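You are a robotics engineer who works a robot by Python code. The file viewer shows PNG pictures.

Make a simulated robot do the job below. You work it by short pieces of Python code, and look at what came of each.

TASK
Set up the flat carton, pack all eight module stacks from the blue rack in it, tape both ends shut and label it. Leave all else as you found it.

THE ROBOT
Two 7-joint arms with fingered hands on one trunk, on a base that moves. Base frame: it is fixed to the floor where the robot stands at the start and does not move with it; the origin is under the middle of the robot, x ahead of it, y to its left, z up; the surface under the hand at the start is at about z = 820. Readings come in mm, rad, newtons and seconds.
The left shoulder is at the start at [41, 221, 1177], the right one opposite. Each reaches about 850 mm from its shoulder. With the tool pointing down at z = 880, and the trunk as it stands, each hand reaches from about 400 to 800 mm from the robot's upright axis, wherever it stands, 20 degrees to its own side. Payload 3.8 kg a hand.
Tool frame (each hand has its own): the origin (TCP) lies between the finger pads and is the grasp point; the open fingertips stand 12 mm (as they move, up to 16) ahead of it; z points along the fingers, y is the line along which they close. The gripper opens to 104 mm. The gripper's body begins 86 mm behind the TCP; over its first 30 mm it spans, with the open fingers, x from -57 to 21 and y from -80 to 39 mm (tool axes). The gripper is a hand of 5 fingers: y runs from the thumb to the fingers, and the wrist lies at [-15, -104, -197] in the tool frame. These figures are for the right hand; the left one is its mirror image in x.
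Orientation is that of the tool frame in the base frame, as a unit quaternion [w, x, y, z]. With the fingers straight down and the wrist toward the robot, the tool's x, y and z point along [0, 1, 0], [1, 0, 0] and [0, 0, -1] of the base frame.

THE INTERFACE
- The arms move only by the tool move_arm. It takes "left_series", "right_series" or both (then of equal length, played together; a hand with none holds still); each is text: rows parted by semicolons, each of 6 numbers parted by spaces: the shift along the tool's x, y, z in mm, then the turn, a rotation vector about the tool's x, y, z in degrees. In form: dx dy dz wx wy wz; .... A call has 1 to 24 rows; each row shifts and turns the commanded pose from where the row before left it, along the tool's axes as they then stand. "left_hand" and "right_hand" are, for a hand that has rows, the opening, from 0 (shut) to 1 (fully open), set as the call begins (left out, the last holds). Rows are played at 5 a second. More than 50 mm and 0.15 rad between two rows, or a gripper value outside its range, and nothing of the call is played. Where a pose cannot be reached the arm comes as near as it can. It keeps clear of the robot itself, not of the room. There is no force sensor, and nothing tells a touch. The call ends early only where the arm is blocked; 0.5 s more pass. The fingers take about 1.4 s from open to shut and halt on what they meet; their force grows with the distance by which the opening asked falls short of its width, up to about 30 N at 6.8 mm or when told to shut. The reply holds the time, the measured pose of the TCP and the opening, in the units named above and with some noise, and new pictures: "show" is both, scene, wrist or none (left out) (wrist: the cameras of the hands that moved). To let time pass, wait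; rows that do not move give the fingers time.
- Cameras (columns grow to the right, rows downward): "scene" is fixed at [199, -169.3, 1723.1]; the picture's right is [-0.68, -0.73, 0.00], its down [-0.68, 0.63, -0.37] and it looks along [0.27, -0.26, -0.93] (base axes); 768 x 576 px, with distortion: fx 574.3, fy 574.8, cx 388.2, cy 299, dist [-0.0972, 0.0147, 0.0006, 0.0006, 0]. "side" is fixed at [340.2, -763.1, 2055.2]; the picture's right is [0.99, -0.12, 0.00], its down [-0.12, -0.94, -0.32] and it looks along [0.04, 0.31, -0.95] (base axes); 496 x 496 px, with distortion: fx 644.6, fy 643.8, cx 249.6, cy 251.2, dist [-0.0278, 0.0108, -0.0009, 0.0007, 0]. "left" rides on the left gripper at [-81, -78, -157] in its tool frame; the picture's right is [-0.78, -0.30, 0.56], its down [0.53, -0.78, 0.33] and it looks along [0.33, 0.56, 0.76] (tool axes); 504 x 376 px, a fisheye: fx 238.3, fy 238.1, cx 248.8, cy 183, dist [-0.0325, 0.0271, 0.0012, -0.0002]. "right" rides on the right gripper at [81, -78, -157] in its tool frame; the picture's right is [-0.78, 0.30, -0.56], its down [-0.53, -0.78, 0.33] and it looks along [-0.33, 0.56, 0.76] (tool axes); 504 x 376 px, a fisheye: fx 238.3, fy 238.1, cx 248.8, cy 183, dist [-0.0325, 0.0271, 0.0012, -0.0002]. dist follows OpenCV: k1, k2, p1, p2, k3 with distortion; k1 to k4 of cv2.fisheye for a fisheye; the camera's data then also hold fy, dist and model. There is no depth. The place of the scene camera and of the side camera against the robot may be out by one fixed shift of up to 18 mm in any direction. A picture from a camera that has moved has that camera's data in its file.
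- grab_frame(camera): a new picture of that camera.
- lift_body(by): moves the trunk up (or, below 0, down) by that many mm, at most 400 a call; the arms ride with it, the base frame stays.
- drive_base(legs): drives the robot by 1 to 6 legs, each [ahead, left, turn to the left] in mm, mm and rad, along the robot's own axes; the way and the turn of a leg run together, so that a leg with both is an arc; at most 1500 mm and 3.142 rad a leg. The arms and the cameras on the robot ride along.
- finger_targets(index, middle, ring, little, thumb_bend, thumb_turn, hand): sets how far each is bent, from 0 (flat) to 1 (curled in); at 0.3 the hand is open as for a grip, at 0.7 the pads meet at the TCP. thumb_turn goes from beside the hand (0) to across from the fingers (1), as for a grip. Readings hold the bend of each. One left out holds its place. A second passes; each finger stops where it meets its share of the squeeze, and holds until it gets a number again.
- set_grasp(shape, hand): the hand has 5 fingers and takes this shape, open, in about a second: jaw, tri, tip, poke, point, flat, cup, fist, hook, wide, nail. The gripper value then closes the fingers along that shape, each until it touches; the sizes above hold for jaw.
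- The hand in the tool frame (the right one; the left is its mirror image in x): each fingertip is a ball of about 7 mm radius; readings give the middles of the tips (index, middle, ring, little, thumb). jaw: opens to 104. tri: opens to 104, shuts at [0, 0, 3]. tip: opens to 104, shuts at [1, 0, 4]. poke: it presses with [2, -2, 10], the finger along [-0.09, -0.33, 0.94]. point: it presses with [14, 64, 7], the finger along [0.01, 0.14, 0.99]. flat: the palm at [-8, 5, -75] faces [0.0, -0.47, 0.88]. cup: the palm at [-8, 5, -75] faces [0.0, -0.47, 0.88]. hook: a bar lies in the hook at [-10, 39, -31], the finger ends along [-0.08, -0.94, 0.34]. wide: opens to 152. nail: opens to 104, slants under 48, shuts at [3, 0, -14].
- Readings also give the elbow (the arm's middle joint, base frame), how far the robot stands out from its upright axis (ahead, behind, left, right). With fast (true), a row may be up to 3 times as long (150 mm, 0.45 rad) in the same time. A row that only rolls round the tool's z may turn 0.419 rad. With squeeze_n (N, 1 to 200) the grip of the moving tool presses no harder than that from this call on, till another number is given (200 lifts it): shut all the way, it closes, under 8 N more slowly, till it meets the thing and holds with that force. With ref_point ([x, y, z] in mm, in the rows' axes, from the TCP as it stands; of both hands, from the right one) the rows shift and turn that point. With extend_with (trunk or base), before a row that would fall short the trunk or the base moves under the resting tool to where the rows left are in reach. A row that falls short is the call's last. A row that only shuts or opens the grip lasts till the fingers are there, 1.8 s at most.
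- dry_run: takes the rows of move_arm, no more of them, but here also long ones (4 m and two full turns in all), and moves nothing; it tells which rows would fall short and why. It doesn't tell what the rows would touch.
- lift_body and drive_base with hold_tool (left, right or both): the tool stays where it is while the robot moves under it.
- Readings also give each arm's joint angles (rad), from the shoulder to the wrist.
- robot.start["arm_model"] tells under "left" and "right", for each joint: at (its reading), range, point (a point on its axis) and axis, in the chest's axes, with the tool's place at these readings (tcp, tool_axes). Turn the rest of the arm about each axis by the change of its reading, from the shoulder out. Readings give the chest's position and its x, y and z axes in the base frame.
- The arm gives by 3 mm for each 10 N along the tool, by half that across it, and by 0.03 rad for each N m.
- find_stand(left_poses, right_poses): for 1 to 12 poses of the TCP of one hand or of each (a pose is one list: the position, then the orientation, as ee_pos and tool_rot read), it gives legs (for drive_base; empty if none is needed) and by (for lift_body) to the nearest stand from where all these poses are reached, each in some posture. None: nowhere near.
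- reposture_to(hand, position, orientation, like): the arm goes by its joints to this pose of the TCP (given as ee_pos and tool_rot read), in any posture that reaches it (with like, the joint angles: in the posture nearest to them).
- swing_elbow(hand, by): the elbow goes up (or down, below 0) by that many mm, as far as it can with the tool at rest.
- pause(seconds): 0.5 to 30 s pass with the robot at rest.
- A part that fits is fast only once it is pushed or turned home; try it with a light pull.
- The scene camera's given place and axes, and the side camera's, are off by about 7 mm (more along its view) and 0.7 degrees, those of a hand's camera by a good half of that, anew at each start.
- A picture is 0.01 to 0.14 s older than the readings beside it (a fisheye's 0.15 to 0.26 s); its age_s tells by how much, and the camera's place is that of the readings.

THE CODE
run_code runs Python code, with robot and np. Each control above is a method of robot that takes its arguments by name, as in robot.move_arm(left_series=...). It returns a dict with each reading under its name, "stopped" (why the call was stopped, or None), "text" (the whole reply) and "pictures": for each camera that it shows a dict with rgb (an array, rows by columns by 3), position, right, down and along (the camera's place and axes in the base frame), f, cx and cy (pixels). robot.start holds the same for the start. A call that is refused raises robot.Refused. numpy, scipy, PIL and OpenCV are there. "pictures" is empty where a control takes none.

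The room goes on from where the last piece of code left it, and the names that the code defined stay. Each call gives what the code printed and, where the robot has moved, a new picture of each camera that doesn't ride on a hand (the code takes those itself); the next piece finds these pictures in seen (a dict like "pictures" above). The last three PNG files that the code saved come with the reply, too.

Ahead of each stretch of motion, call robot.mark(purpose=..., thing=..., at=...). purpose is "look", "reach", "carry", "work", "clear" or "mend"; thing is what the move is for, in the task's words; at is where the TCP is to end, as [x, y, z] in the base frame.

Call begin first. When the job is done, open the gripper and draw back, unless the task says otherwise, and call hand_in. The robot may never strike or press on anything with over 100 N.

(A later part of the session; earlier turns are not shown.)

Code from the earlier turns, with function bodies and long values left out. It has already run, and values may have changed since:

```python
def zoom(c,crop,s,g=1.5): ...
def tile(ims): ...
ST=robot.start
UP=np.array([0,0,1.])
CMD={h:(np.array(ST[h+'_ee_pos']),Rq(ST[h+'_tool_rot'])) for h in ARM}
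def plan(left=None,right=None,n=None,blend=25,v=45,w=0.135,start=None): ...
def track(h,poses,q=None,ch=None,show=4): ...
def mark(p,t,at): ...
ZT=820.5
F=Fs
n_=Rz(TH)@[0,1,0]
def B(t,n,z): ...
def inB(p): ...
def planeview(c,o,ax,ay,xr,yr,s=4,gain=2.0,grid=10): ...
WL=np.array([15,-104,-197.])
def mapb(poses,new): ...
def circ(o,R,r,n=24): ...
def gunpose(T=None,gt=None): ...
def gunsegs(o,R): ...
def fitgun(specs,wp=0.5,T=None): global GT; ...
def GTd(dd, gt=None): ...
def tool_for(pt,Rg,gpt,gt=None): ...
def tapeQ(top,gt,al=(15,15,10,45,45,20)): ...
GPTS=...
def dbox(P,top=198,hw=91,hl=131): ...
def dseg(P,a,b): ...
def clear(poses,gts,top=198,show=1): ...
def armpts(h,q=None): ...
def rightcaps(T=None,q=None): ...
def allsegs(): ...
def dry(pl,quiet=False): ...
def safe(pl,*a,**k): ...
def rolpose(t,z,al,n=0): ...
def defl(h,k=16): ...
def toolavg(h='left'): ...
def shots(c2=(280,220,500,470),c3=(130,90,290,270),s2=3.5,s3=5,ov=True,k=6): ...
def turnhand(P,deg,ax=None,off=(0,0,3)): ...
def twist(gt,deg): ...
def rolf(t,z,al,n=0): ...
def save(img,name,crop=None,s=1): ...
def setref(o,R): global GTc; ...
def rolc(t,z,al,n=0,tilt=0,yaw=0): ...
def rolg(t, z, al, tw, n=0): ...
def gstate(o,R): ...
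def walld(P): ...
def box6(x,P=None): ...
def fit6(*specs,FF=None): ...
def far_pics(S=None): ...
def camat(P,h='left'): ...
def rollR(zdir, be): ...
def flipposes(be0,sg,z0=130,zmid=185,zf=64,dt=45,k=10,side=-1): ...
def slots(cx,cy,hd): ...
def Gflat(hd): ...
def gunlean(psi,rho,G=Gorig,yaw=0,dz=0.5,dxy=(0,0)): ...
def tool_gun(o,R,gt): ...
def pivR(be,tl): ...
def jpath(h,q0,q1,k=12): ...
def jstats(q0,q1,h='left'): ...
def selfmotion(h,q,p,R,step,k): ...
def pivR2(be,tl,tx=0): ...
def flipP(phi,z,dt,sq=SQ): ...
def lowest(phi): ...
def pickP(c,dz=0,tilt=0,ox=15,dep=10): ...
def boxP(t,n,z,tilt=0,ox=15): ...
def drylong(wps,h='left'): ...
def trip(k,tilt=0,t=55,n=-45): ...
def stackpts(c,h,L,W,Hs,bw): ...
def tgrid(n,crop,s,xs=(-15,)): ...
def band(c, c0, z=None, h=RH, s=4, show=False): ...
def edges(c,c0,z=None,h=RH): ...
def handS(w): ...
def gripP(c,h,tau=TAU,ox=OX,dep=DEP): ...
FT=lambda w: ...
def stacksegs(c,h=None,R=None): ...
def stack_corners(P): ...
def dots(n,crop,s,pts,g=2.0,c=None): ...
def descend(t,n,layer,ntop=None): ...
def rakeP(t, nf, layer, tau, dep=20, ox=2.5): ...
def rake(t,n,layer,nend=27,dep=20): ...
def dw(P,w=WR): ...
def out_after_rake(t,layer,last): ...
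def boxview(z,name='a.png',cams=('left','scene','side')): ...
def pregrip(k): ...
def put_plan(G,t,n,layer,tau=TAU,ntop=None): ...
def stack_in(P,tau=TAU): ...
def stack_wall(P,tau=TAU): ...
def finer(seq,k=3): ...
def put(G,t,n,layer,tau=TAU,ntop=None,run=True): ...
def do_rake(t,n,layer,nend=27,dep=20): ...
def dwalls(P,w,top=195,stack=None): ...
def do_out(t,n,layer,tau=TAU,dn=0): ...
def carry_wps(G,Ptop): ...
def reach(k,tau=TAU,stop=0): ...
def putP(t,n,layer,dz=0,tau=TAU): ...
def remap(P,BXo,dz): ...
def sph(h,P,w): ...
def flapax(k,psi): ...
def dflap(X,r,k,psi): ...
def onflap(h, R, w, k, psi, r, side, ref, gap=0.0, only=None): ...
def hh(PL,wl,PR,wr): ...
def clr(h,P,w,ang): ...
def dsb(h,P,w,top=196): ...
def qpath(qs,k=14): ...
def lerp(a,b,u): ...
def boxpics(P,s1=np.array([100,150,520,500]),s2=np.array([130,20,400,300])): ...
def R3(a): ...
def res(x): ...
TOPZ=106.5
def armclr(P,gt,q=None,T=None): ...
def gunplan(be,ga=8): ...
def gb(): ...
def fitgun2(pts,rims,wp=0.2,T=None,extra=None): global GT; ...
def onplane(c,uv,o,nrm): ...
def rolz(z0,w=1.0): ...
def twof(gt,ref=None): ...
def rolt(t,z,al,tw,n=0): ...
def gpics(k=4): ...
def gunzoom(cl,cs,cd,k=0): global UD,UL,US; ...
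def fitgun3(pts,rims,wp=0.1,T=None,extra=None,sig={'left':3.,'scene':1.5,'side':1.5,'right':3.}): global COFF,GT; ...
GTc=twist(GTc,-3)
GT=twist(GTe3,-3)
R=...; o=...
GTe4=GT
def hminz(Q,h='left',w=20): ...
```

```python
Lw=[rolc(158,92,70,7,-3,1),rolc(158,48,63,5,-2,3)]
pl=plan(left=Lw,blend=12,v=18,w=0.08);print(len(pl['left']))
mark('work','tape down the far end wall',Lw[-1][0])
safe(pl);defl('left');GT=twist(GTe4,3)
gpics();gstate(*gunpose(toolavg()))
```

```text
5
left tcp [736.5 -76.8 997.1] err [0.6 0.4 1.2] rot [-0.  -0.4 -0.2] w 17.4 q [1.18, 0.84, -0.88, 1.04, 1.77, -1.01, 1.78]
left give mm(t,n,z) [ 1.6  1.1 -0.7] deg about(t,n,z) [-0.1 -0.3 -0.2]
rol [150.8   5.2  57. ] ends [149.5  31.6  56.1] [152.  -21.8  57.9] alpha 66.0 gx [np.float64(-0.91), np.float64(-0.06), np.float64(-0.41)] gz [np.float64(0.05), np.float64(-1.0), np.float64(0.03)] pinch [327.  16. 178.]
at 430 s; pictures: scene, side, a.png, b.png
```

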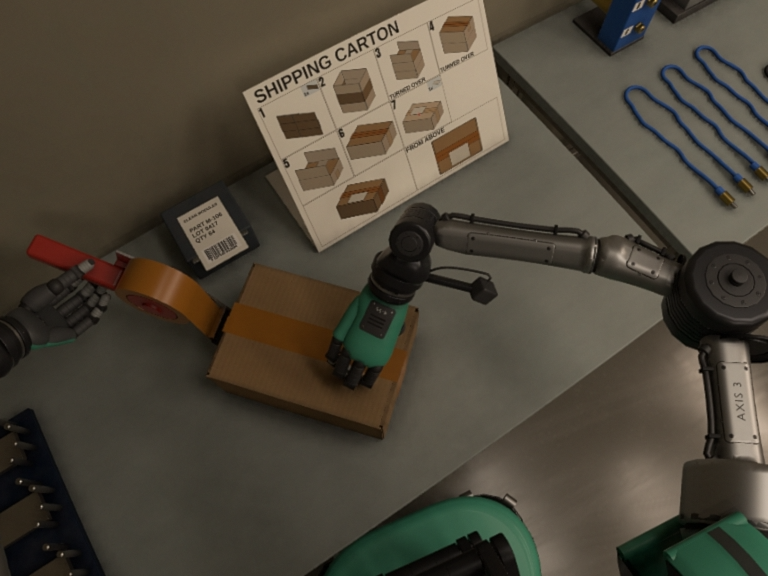

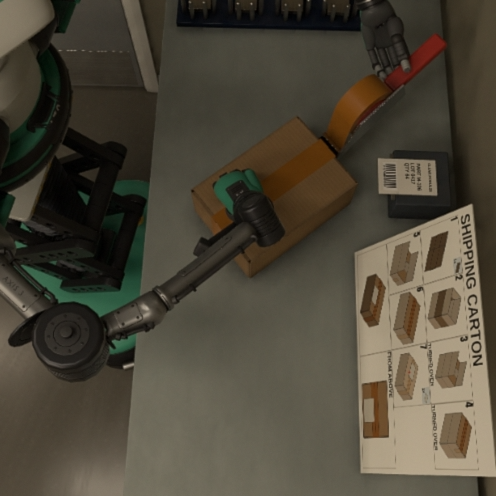

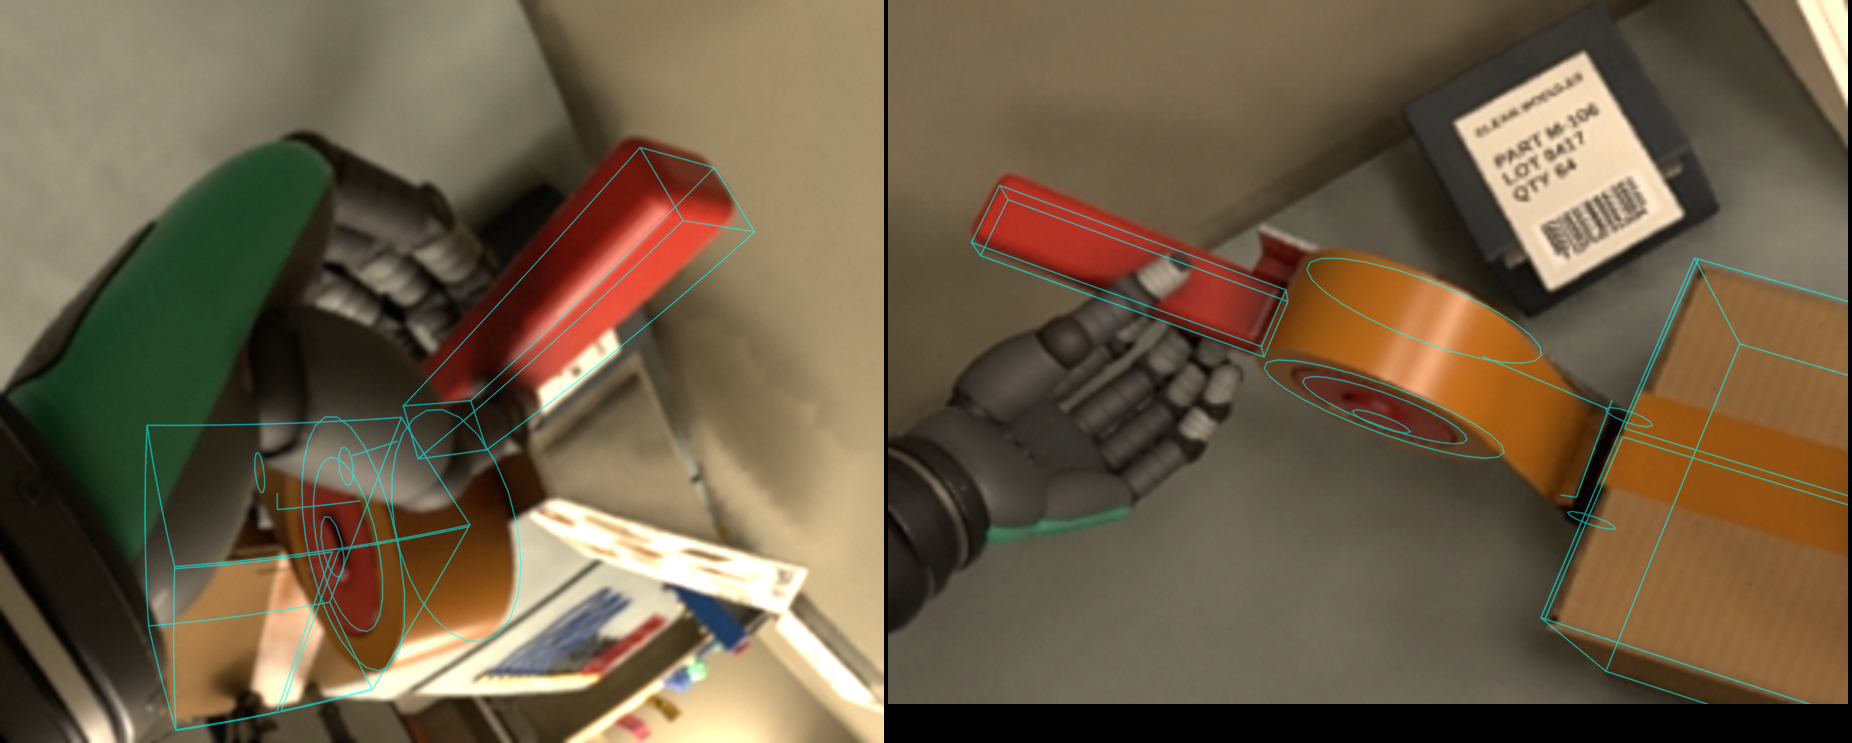

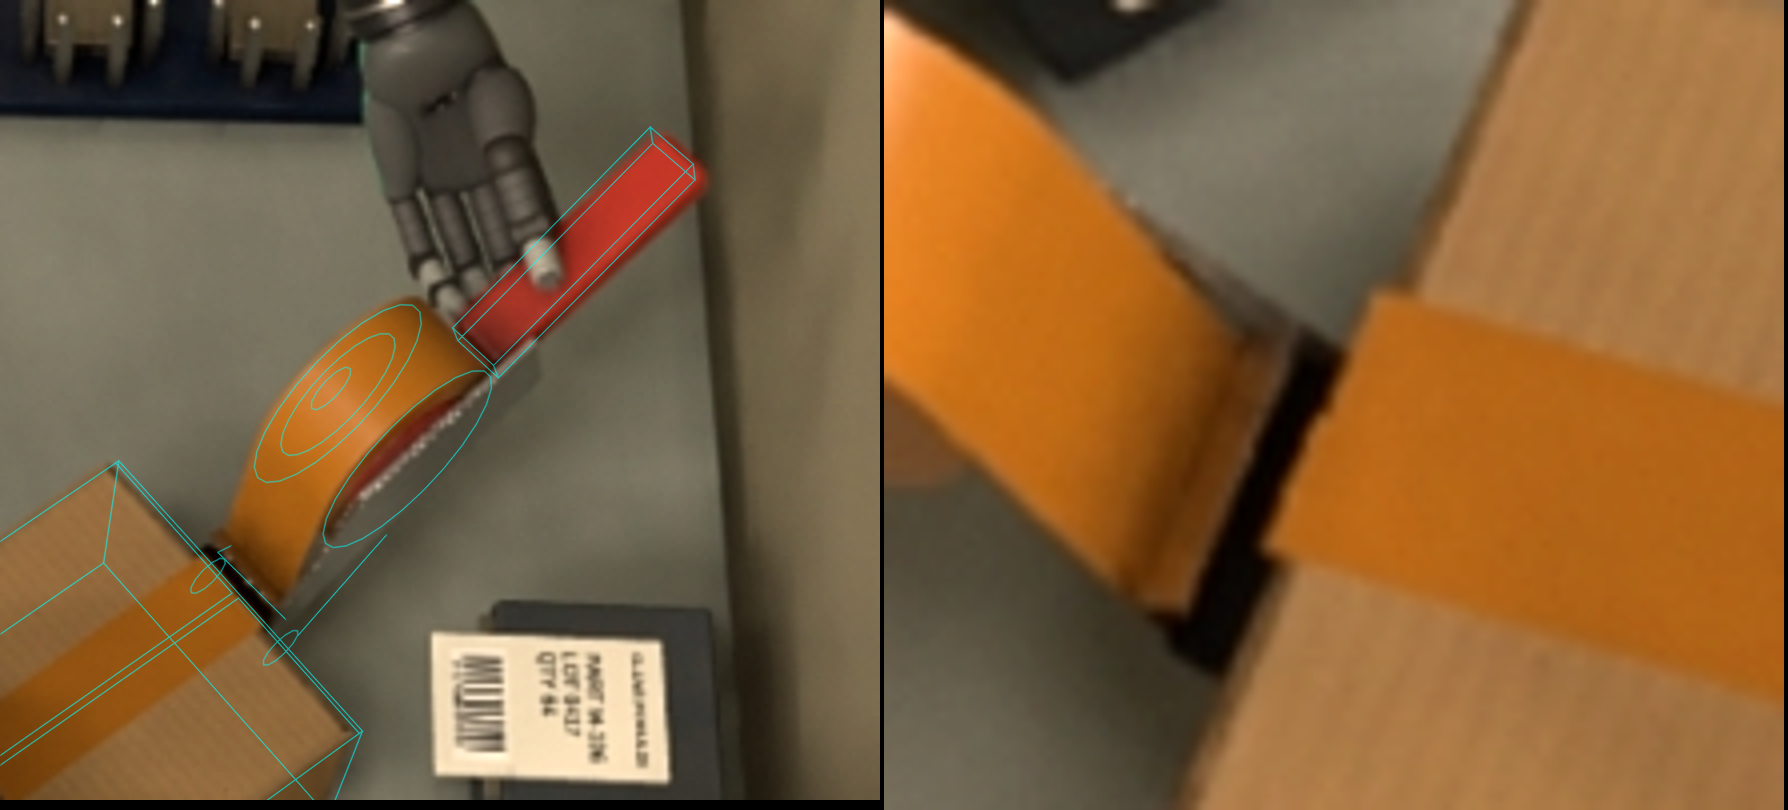

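```python
gunzoom([140,130,360,360],[10,220,260,360],[300,20,460,175])
```

```text
at 430 s; pictures: a.png, b.png
```

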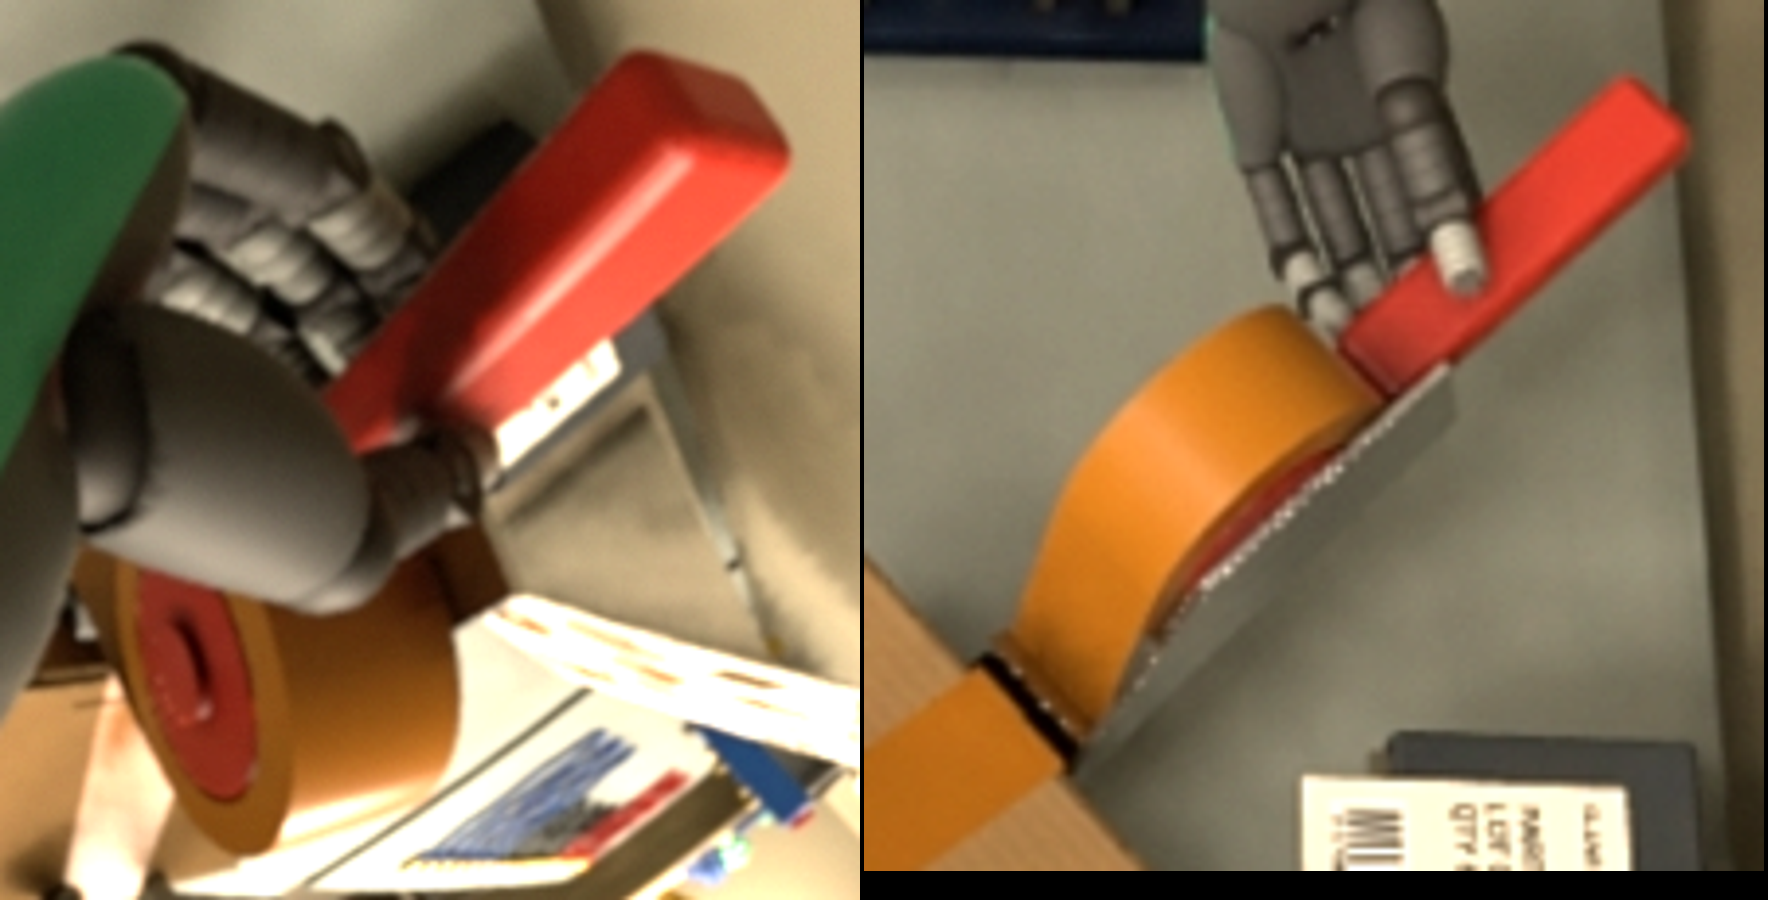

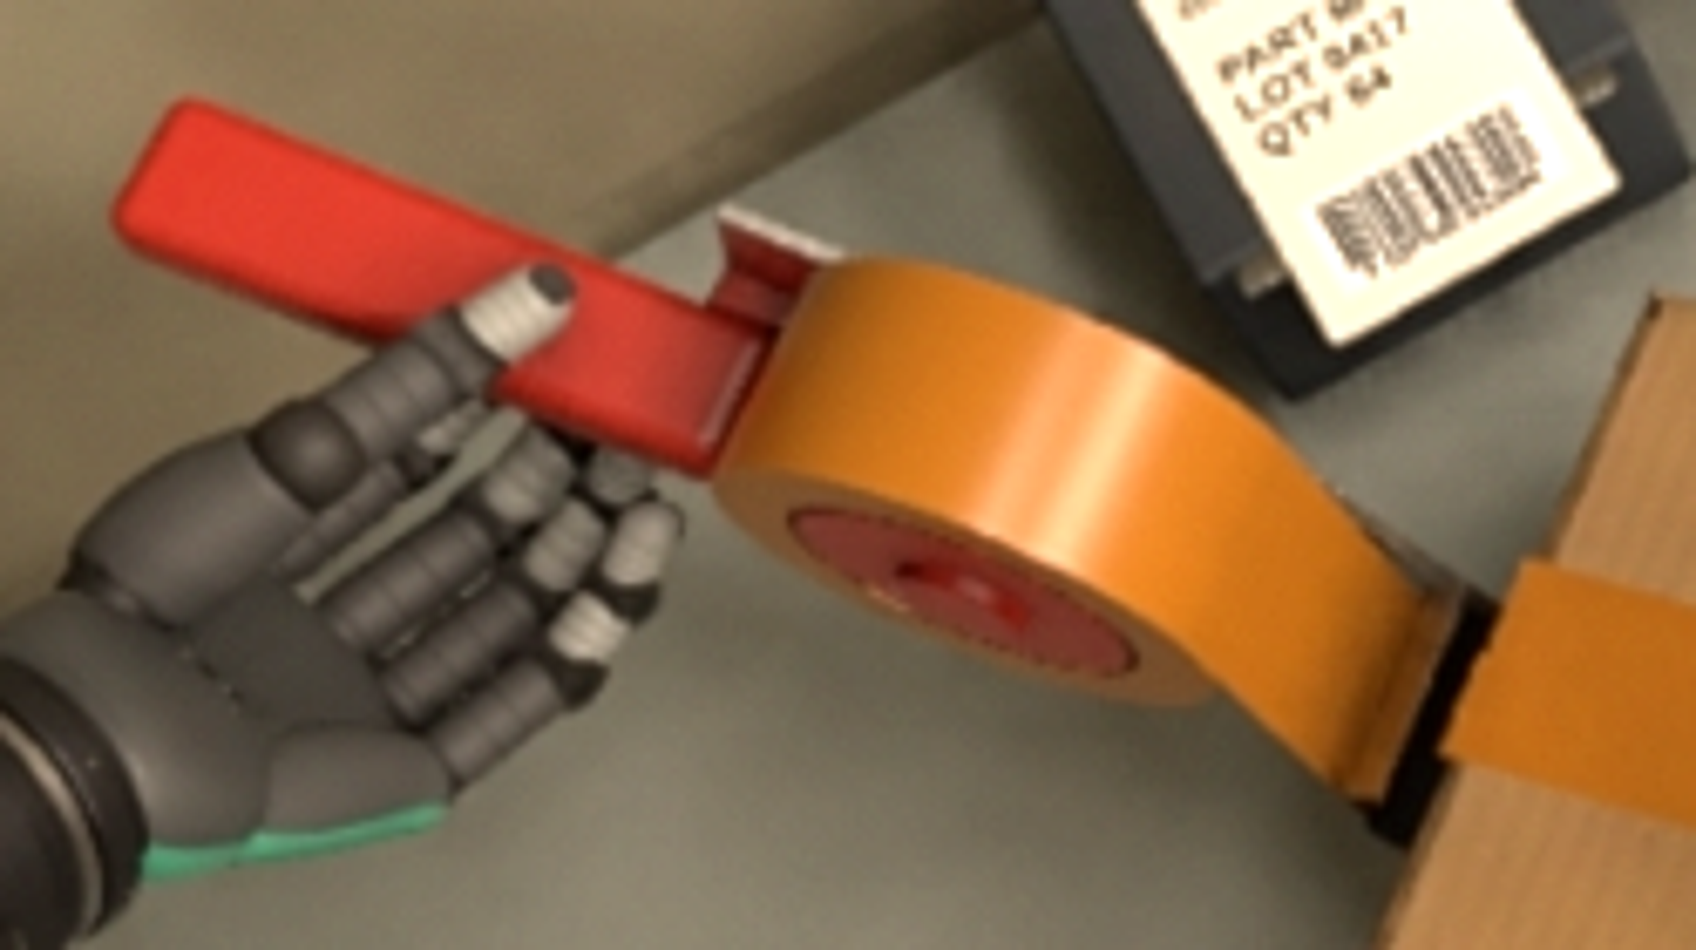

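```python
o,R=fitgun3([('left',UL,{'tail':(715,105),'knob':(175,665)}),('scene',US,{(-82,-6,0):(147,155),'knob':(957,600),(222,39,-30.5):(1368,815),'bl':(1380,795),'blb':(1462,588)}),('side',UD,{(-82,-6,0):(1660,103),'bl':(992,645),'blb':(1090,742)})][:1]+[('scene',US,{(-82,-6,0):(147,155),'knob':(957,600),'bl':(1380,795),'blb':(1462,588)}),('side',UD,{(-82,-6,0):(1660,103),'bl':(992,645),'blb':(1090,742)})],
 [('left',UL,(107,-26,-26),54,[(115,580),(140,720),(195,820),(245,854),(282,810),(290,720),(272,620)]),('left',UL,(107,-26,22),54,[(455,640),(458,720),(440,785)]),
  ('scene',US,(107,-26,-26),54,[(712,492),(780,468),(900,503),(1050,575),(1170,645),(1215,690),(1130,706),(950,655),(800,578)]),('scene',US,(107,-26,22),54,[(900,257),(1030,292),(1150,342),(1260,415)]),
  ('side',UD,(107,-26,-26),54,[(1270,303),(1190,342),(1120,405),(1068,480)]),('side',UD,(107,-26,22),54,[(1380,400),(1290,455),(1210,528),(1160,600)])])
```

```text
resid [ 1.  -0.3 -0.6  0.8  0.4  1.3  0.2  2.8 -0.8 -0.2 -2.4  0.1 -0.5  1.   0.1 -0.8 -0.  -1.  -1.3 -0.7  0.2  0.2  0.6 -0.3 -0.6  0.3  0.3 -0.6 -0.2 -0.6  0.2  1.8  1.8  0.3 -1.4 -2.  -1.4 -0.5 -0.4
 -0.7 -0.2  0.5  1.1  1.3  0.6  0.8 -1.4 -0.9 -1. ]
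cam off {'left': [-2.2, 2.0, -5.7], 'scene': [0.0, -0.4, 0.8], 'side': [0.6, -0.2, 0.5]} left in tool [ 3.9  4.8 -1.8]
tips in gun [[-1.1, 17.2, 4.7], [15.6, 16.5, -2.3], [28.1, 17.1, -12.2], [39.5, 17.8, -27.6], [4.7, -12.8, 1.5]] twof [-0.9 -4.5  7. ]
rol [147.7  11.9  64.3] ends [147.1  38.4  64.3] [148.3 -15.1  64.2] alpha 68.1 gx [np.float64(-0.93), np.float64(-0.02), np.float64(-0.37)] gz [np.float64(0.02), np.float64(-1.0), np.float64(-0.0)] pinch [328.  13. 179.]
at 430 s; pictures: none, as the robot has not moved
```

```python
setref(o,R);GTe5=GT;GTc5=GTc
Lw=[rolc(149,47,64,5,0,2),rolc(143,46,63,4,0,2)];Q=turnhand(rolc(142,46,63,4,0,2),24)
p1=plan(left=Lw,blend=3,v=12,w=0.07)['left'];p2=plan(left=[Q],start={'left':Lw[-1]},w=0.08)['left']
track('left',p1+p2);print(inB(Q[0]).round(),inB(Q[0]+Q[1]@WL).round(),hminz(Q)+ZT)
mark('work','press the tape on the far end wall',Q[0])
safe({'left':p1+p2});defl('left');defl('right');GT=twist(GTe5,-23)
gpics();gstate(*gunpose(toolavg()))
```

```text
3 [1.1, 0.83, -0.79, 1.12, 1.68, -1.01, 1.88] e 0 m 1.00 [ 338.  208. 1080.]
   7 [1.11, 0.71, -0.65, 0.91, 1.74, -1.22, 1.9] e 0 m 0.78 [ 349.  178. 1074.]
   8 [1.12, 0.7, -0.63, 0.88, 1.74, -1.25, 1.91] e 0 m 0.76 [ 350.  174. 1073.]
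left worst margin 0.76 err 0 step 0.08
[308.   9. 172.] [357. 203. 272.] 122.5
left tcp [725.3 -87.1 991.5] err [ 0.8  2.8 -0.9] rot [ 0.8 -1.7 -0.1] w 16.7 q [1.18, 0.77, -0.83, 0.91, 1.9, -1.17, 1.88]
left give mm(t,n,z) [ 1.9  1.9 -1.6] deg about(t,n,z) [-0.1 -1.6 -0. ]
right give mm(t,n,z) [1.2 0.4 8.6] deg about(t,n,z) [-0.2  0.2 -0.1]
rol [142.9   6.6  44.1] ends [142.   33.1  44.5] [143.8 -20.3  43.7] alpha 62.7 gx [np.float64(-0.89), np.float64(-0.02), np.float64(-0.46)] gz [np.float64(0.04), np.float64(-1.0), np.float64(-0.01)] pinch [312.   9. 175.]
at 432 s; pictures: scene, side, a.png, b.png
```

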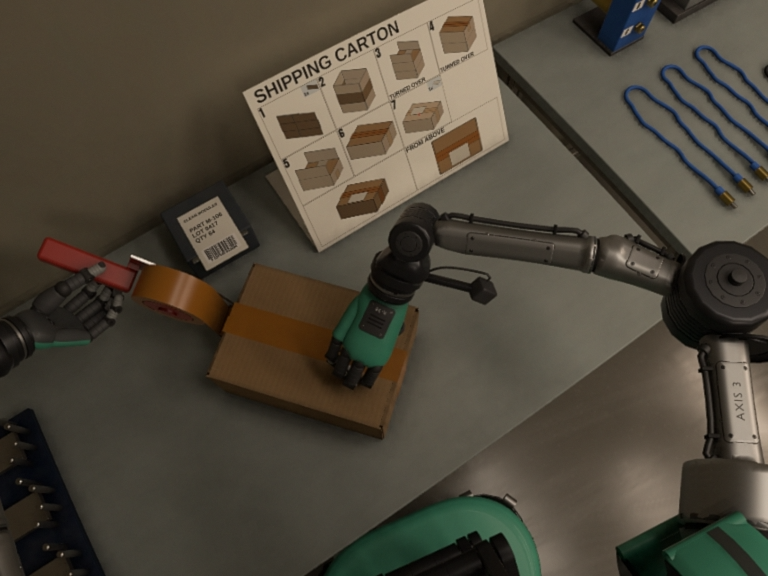

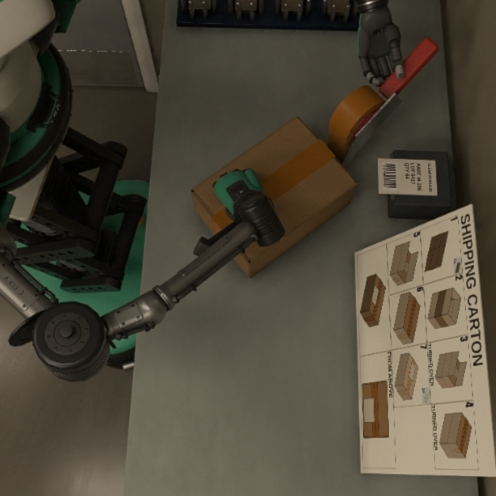

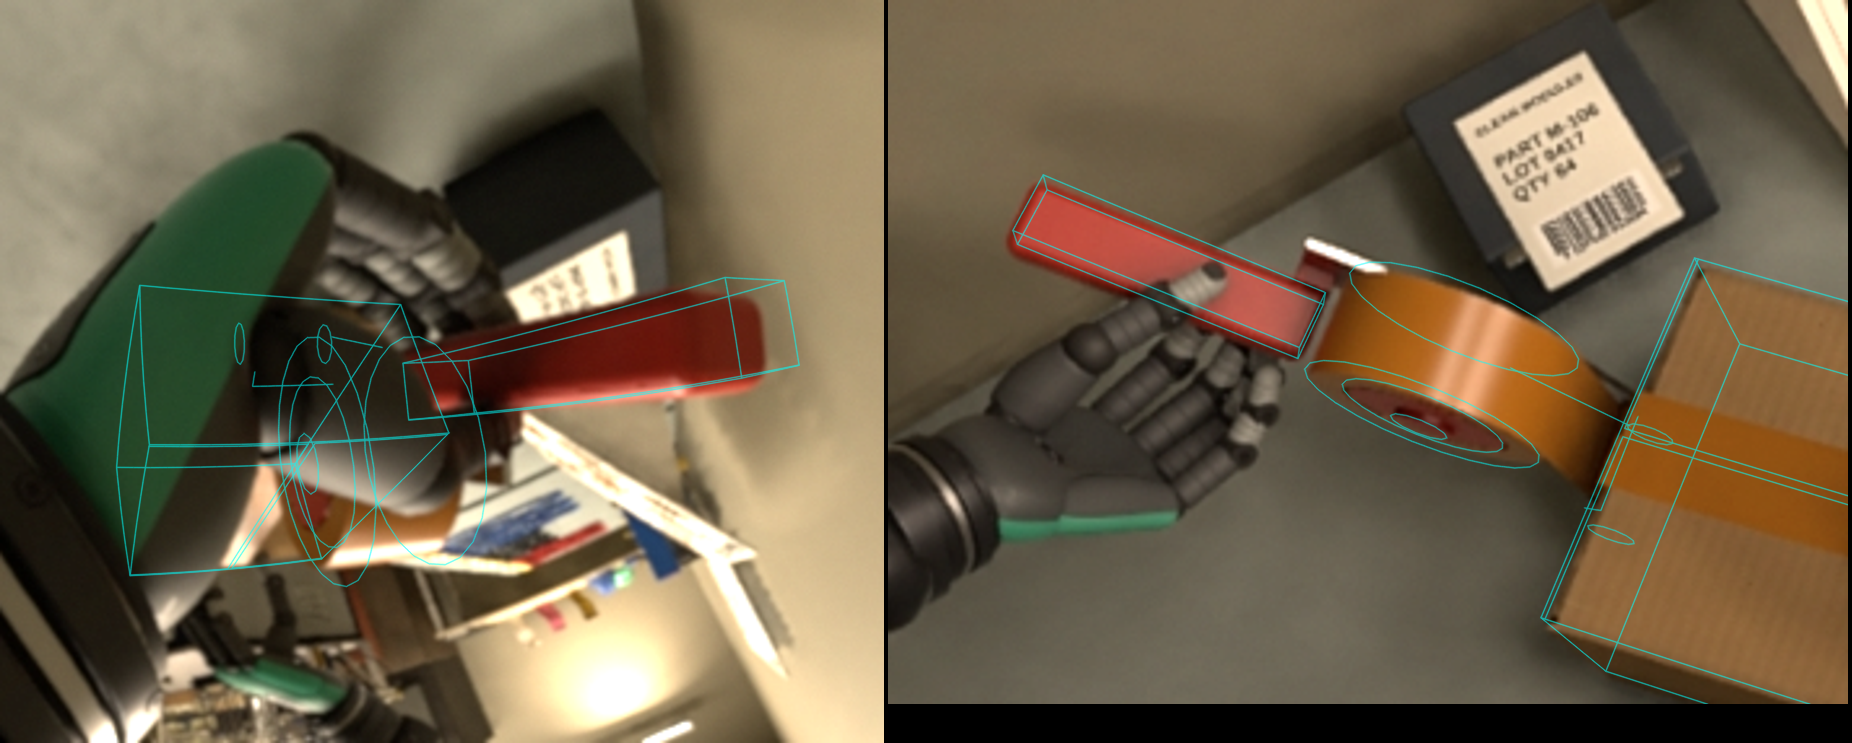

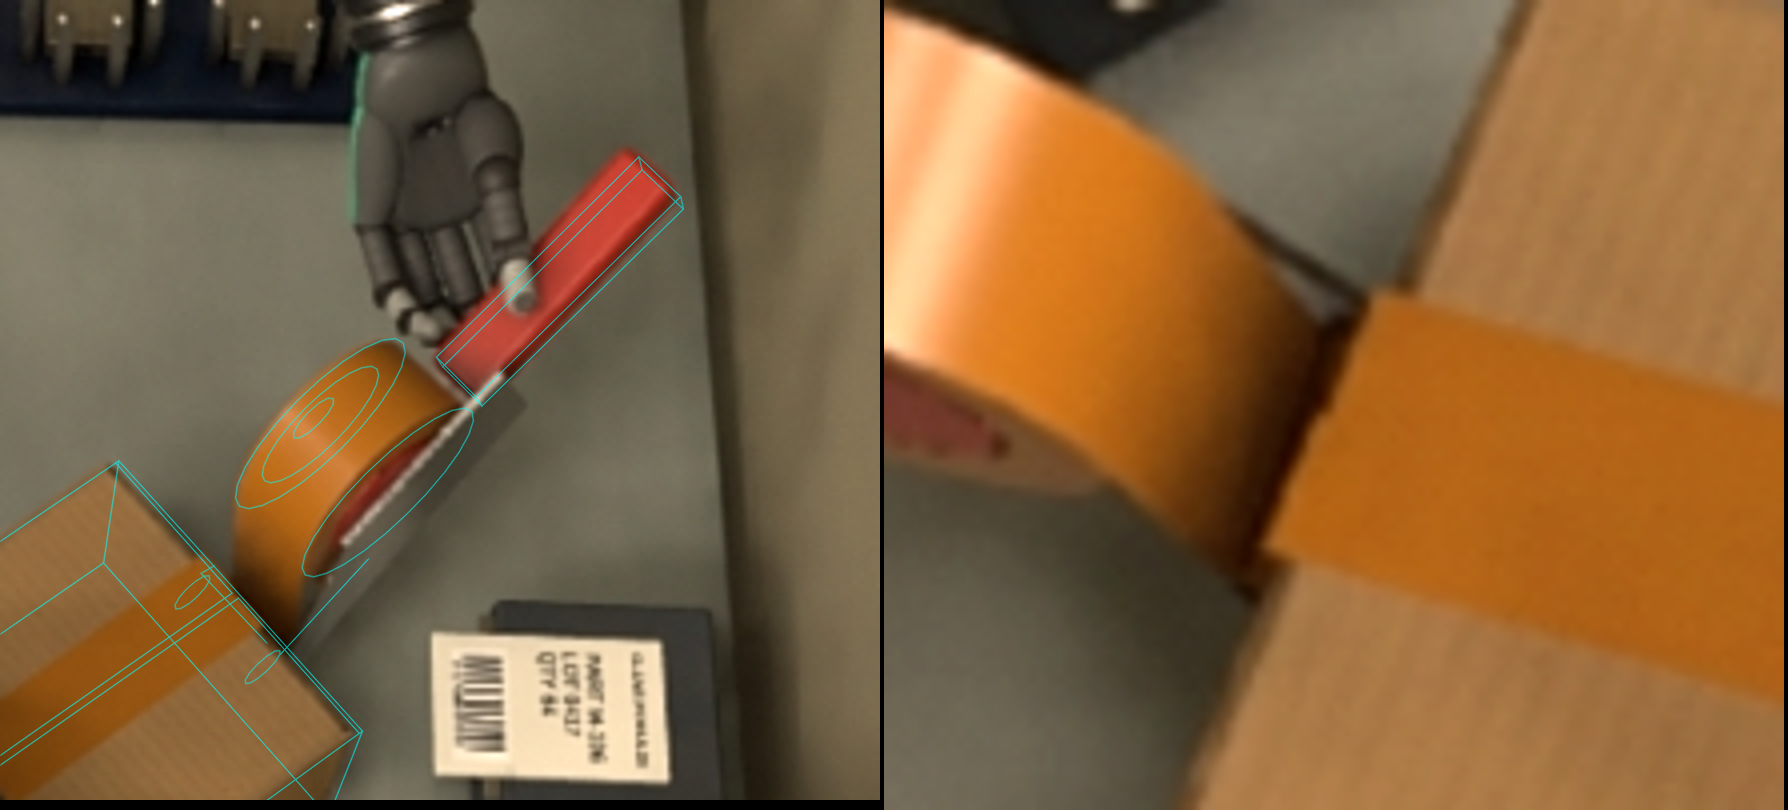

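```python
GTc=twist(GTc5,-13)
Lw=[rolc(145,47,59,3,0,2),rolc(154,52,50,3,0,2)]
pl=plan(left=Lw,blend=5,v=18,w=0.1);print(len(pl['left']))
mark('work','cut the tape',Lw[-1][0])
safe(pl);defl('left');GT=twist(GTe5,-13)
gpics();gstate(*gunpose(toolavg()))
save(tile([planeview(F['left'],B(130.5,0,TOPZ),-n_,-UP,(-100,50),(-20,110),6,4.0),zoom(F['left'],[110,220,260,376],5,3.5)]),'c.png')
```

```text
6
left tcp [ 706.4 -101.1 1030.2] err [-1.3  0.9 -2.4] rot [ 0.2 -0.3  0.2] w 17.4 q [1.16, 0.95, -0.88, 1.35, 1.61, -0.94, 2.03]
left give mm(t,n,z) [-0.   1.  -2.9] deg about(t,n,z) [ 0.1 -0.3  0.2]
rol [152.3   2.5  49.2] ends [151.1  28.9  49.3] [153.4 -24.5  49.1] alpha 50.0 gx [np.float64(-0.77), np.float64(-0.03), np.float64(-0.64)] gz [np.float64(0.04), np.float64(-1.0), np.float64(-0.0)] pinch [288.   6. 214.]
at 434 s; pictures: scene, side, a.png, b.png, c.png
```

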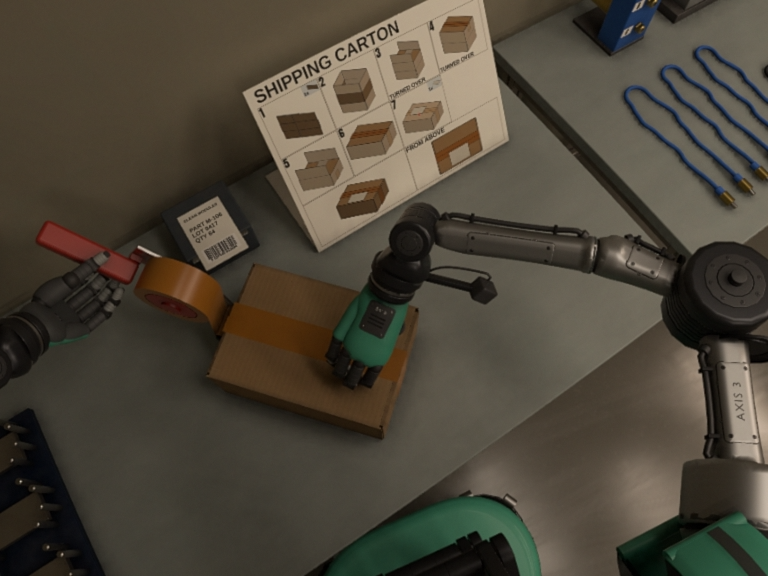

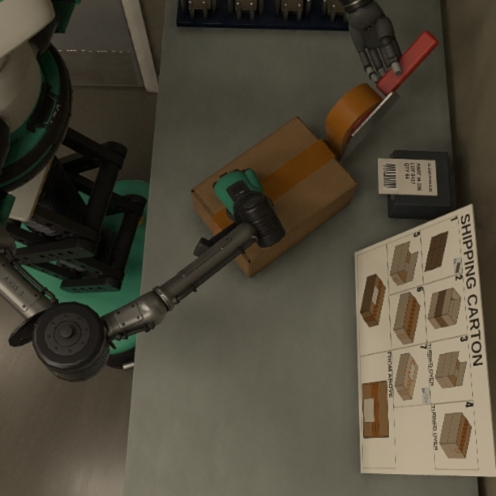

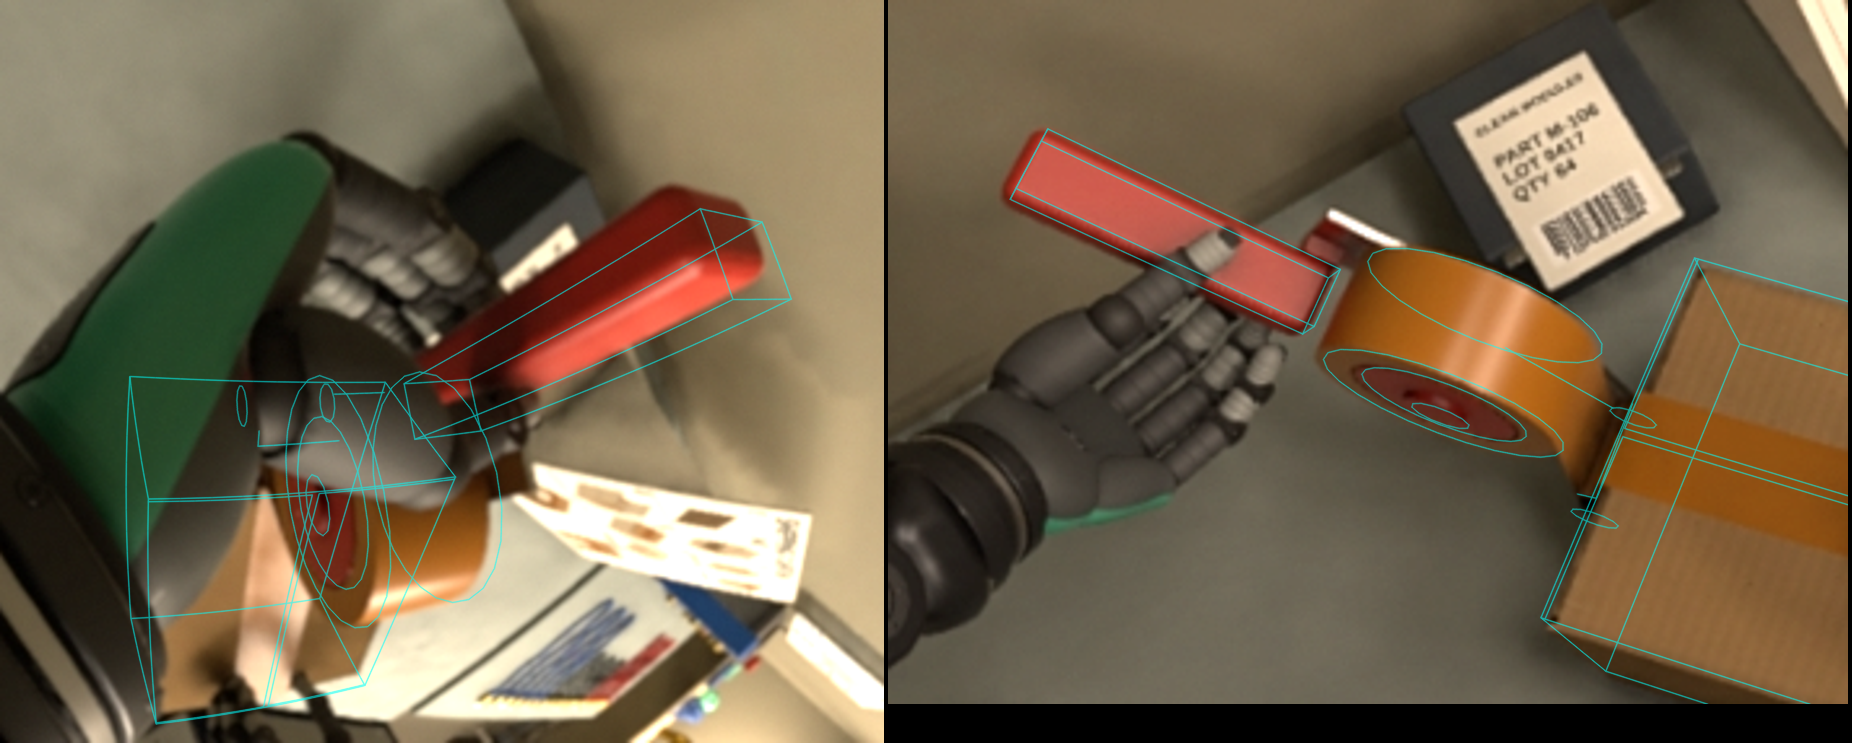

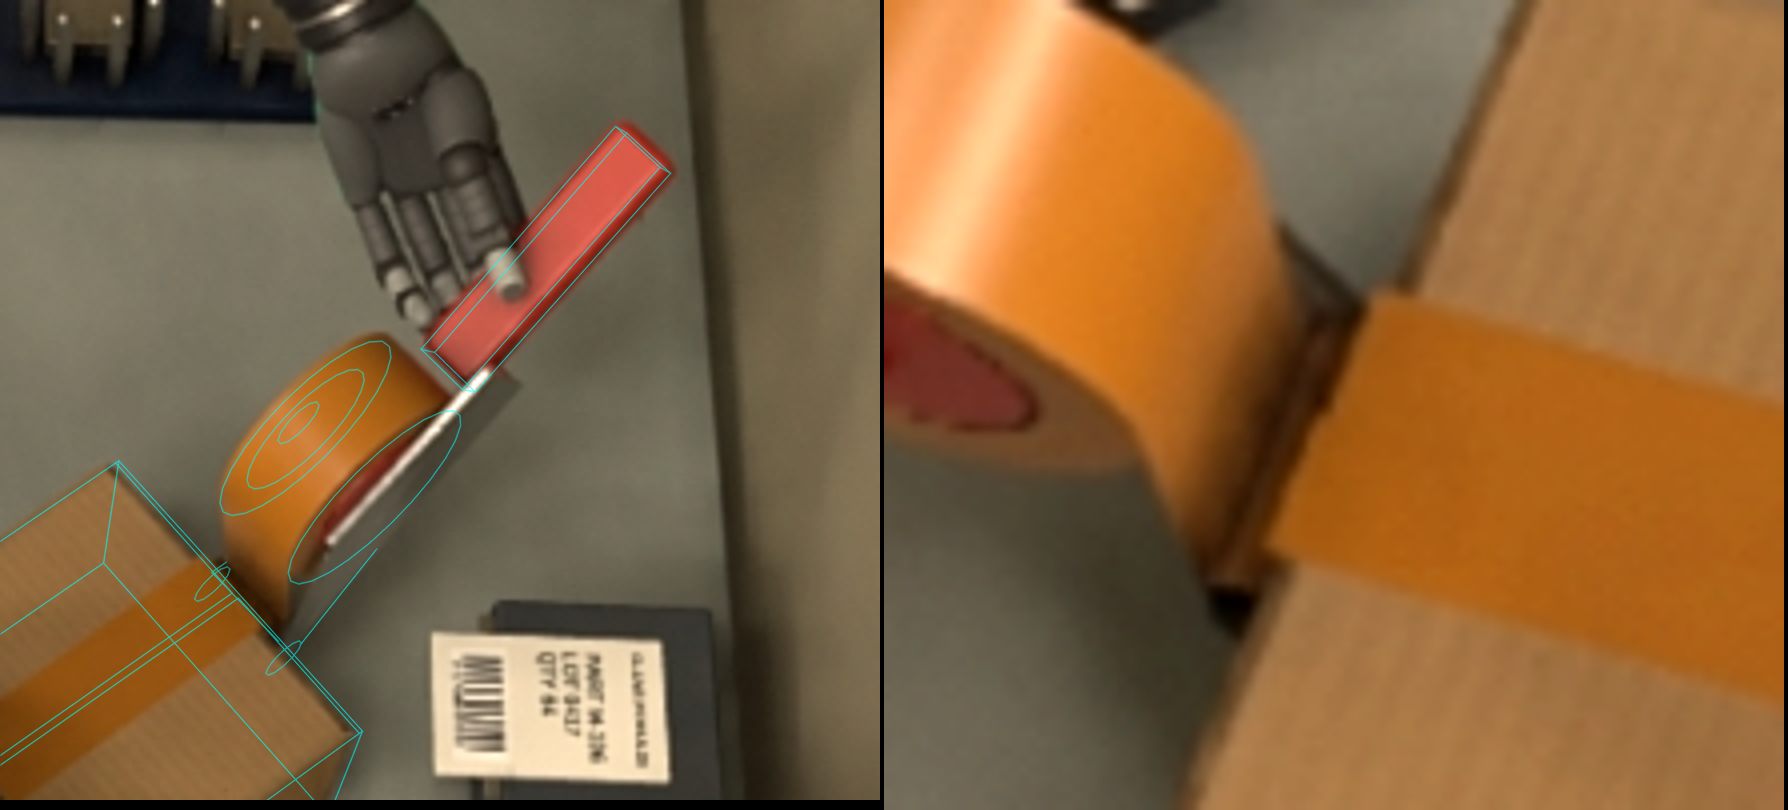

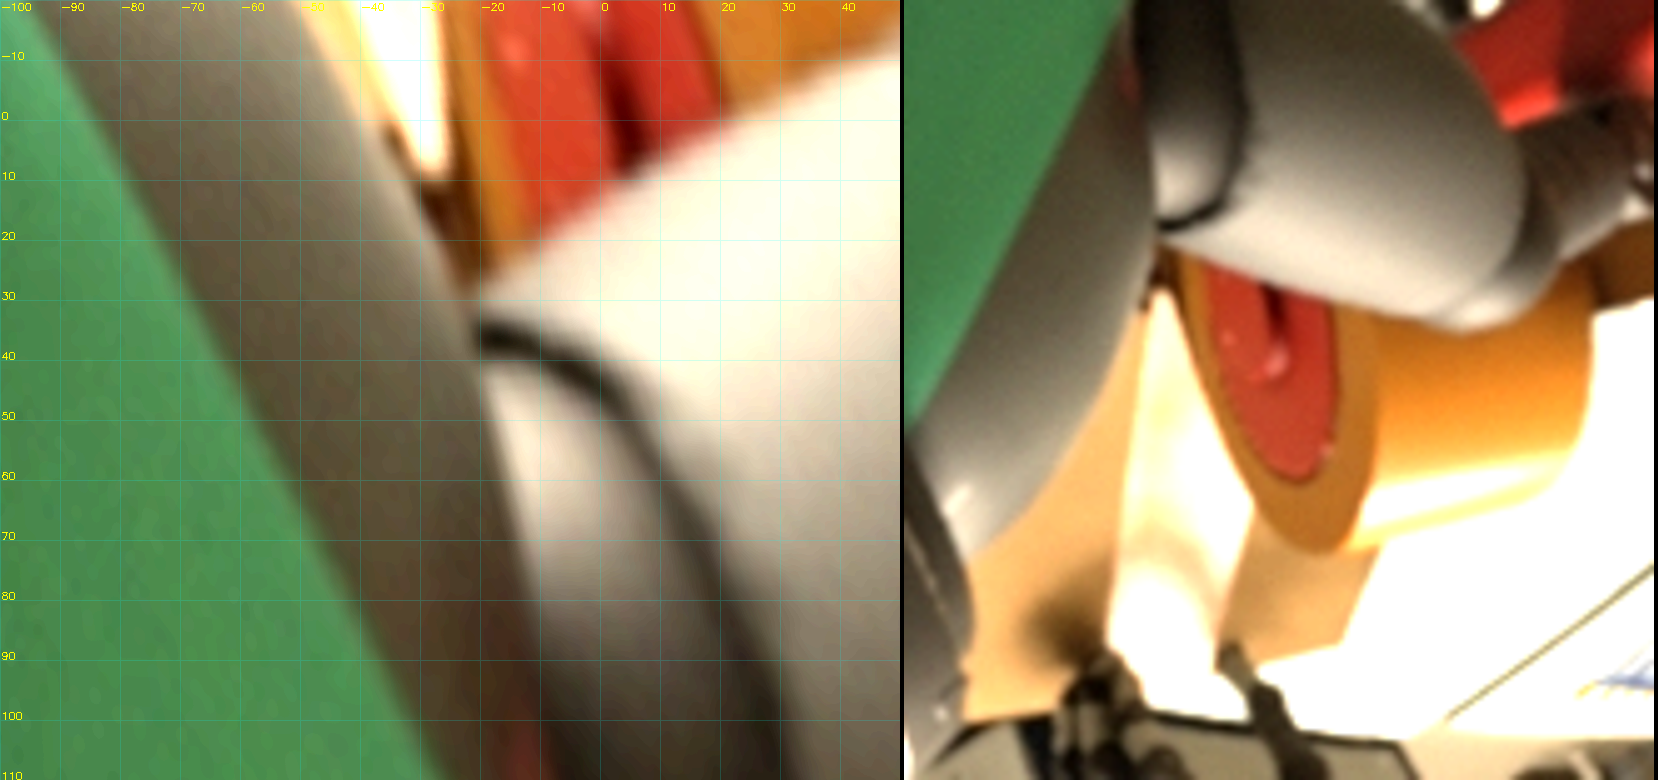

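```python
Lw=[rolc(160,52,38,3,0,2),rolc(205,58,27,4,0,2)]
pl=plan(left=Lw,blend=8,v=25,w=0.1);print(len(pl['left']))
mark('work','cut the tape',Lw[-1][0])
safe(pl);defl('left');GT=twist(GTe5,-9)
gpics();gstate(*gunpose(toolavg()))
save(tile([planeview(F['left'],B(130.5,0,TOPZ),-n_,-UP,(-100,50),(-20,110),6,4.0),zoom(F['left'],[110,220,260,376],5,3.5)]),'c.png')
```

```text
5
left tcp [ 687.3 -114.1 1077.1] err [-2.   0.2 -0.8] rot [-0.2 -0.1  0.2] w 17.4 q [1.24, 1.05, -0.98, 1.64, 1.23, -0.85, 2.21]
left give mm(t,n,z) [-0.7  1.  -2.4] deg about(t,n,z) [-0.1  0.2  0.1]
rol [187.3   2.6  60.4] ends [186.2  29.1  60.3] [188.4 -24.4  60.4] alpha 31.5 gx [np.float64(-0.52), np.float64(-0.02), np.float64(-0.85)] gz [np.float64(0.04), np.float64(-1.0), np.float64(0.0)] pinch [264.   4. 260.]
at 435 s; pictures: scene, side, a.png, b.png, c.png
```

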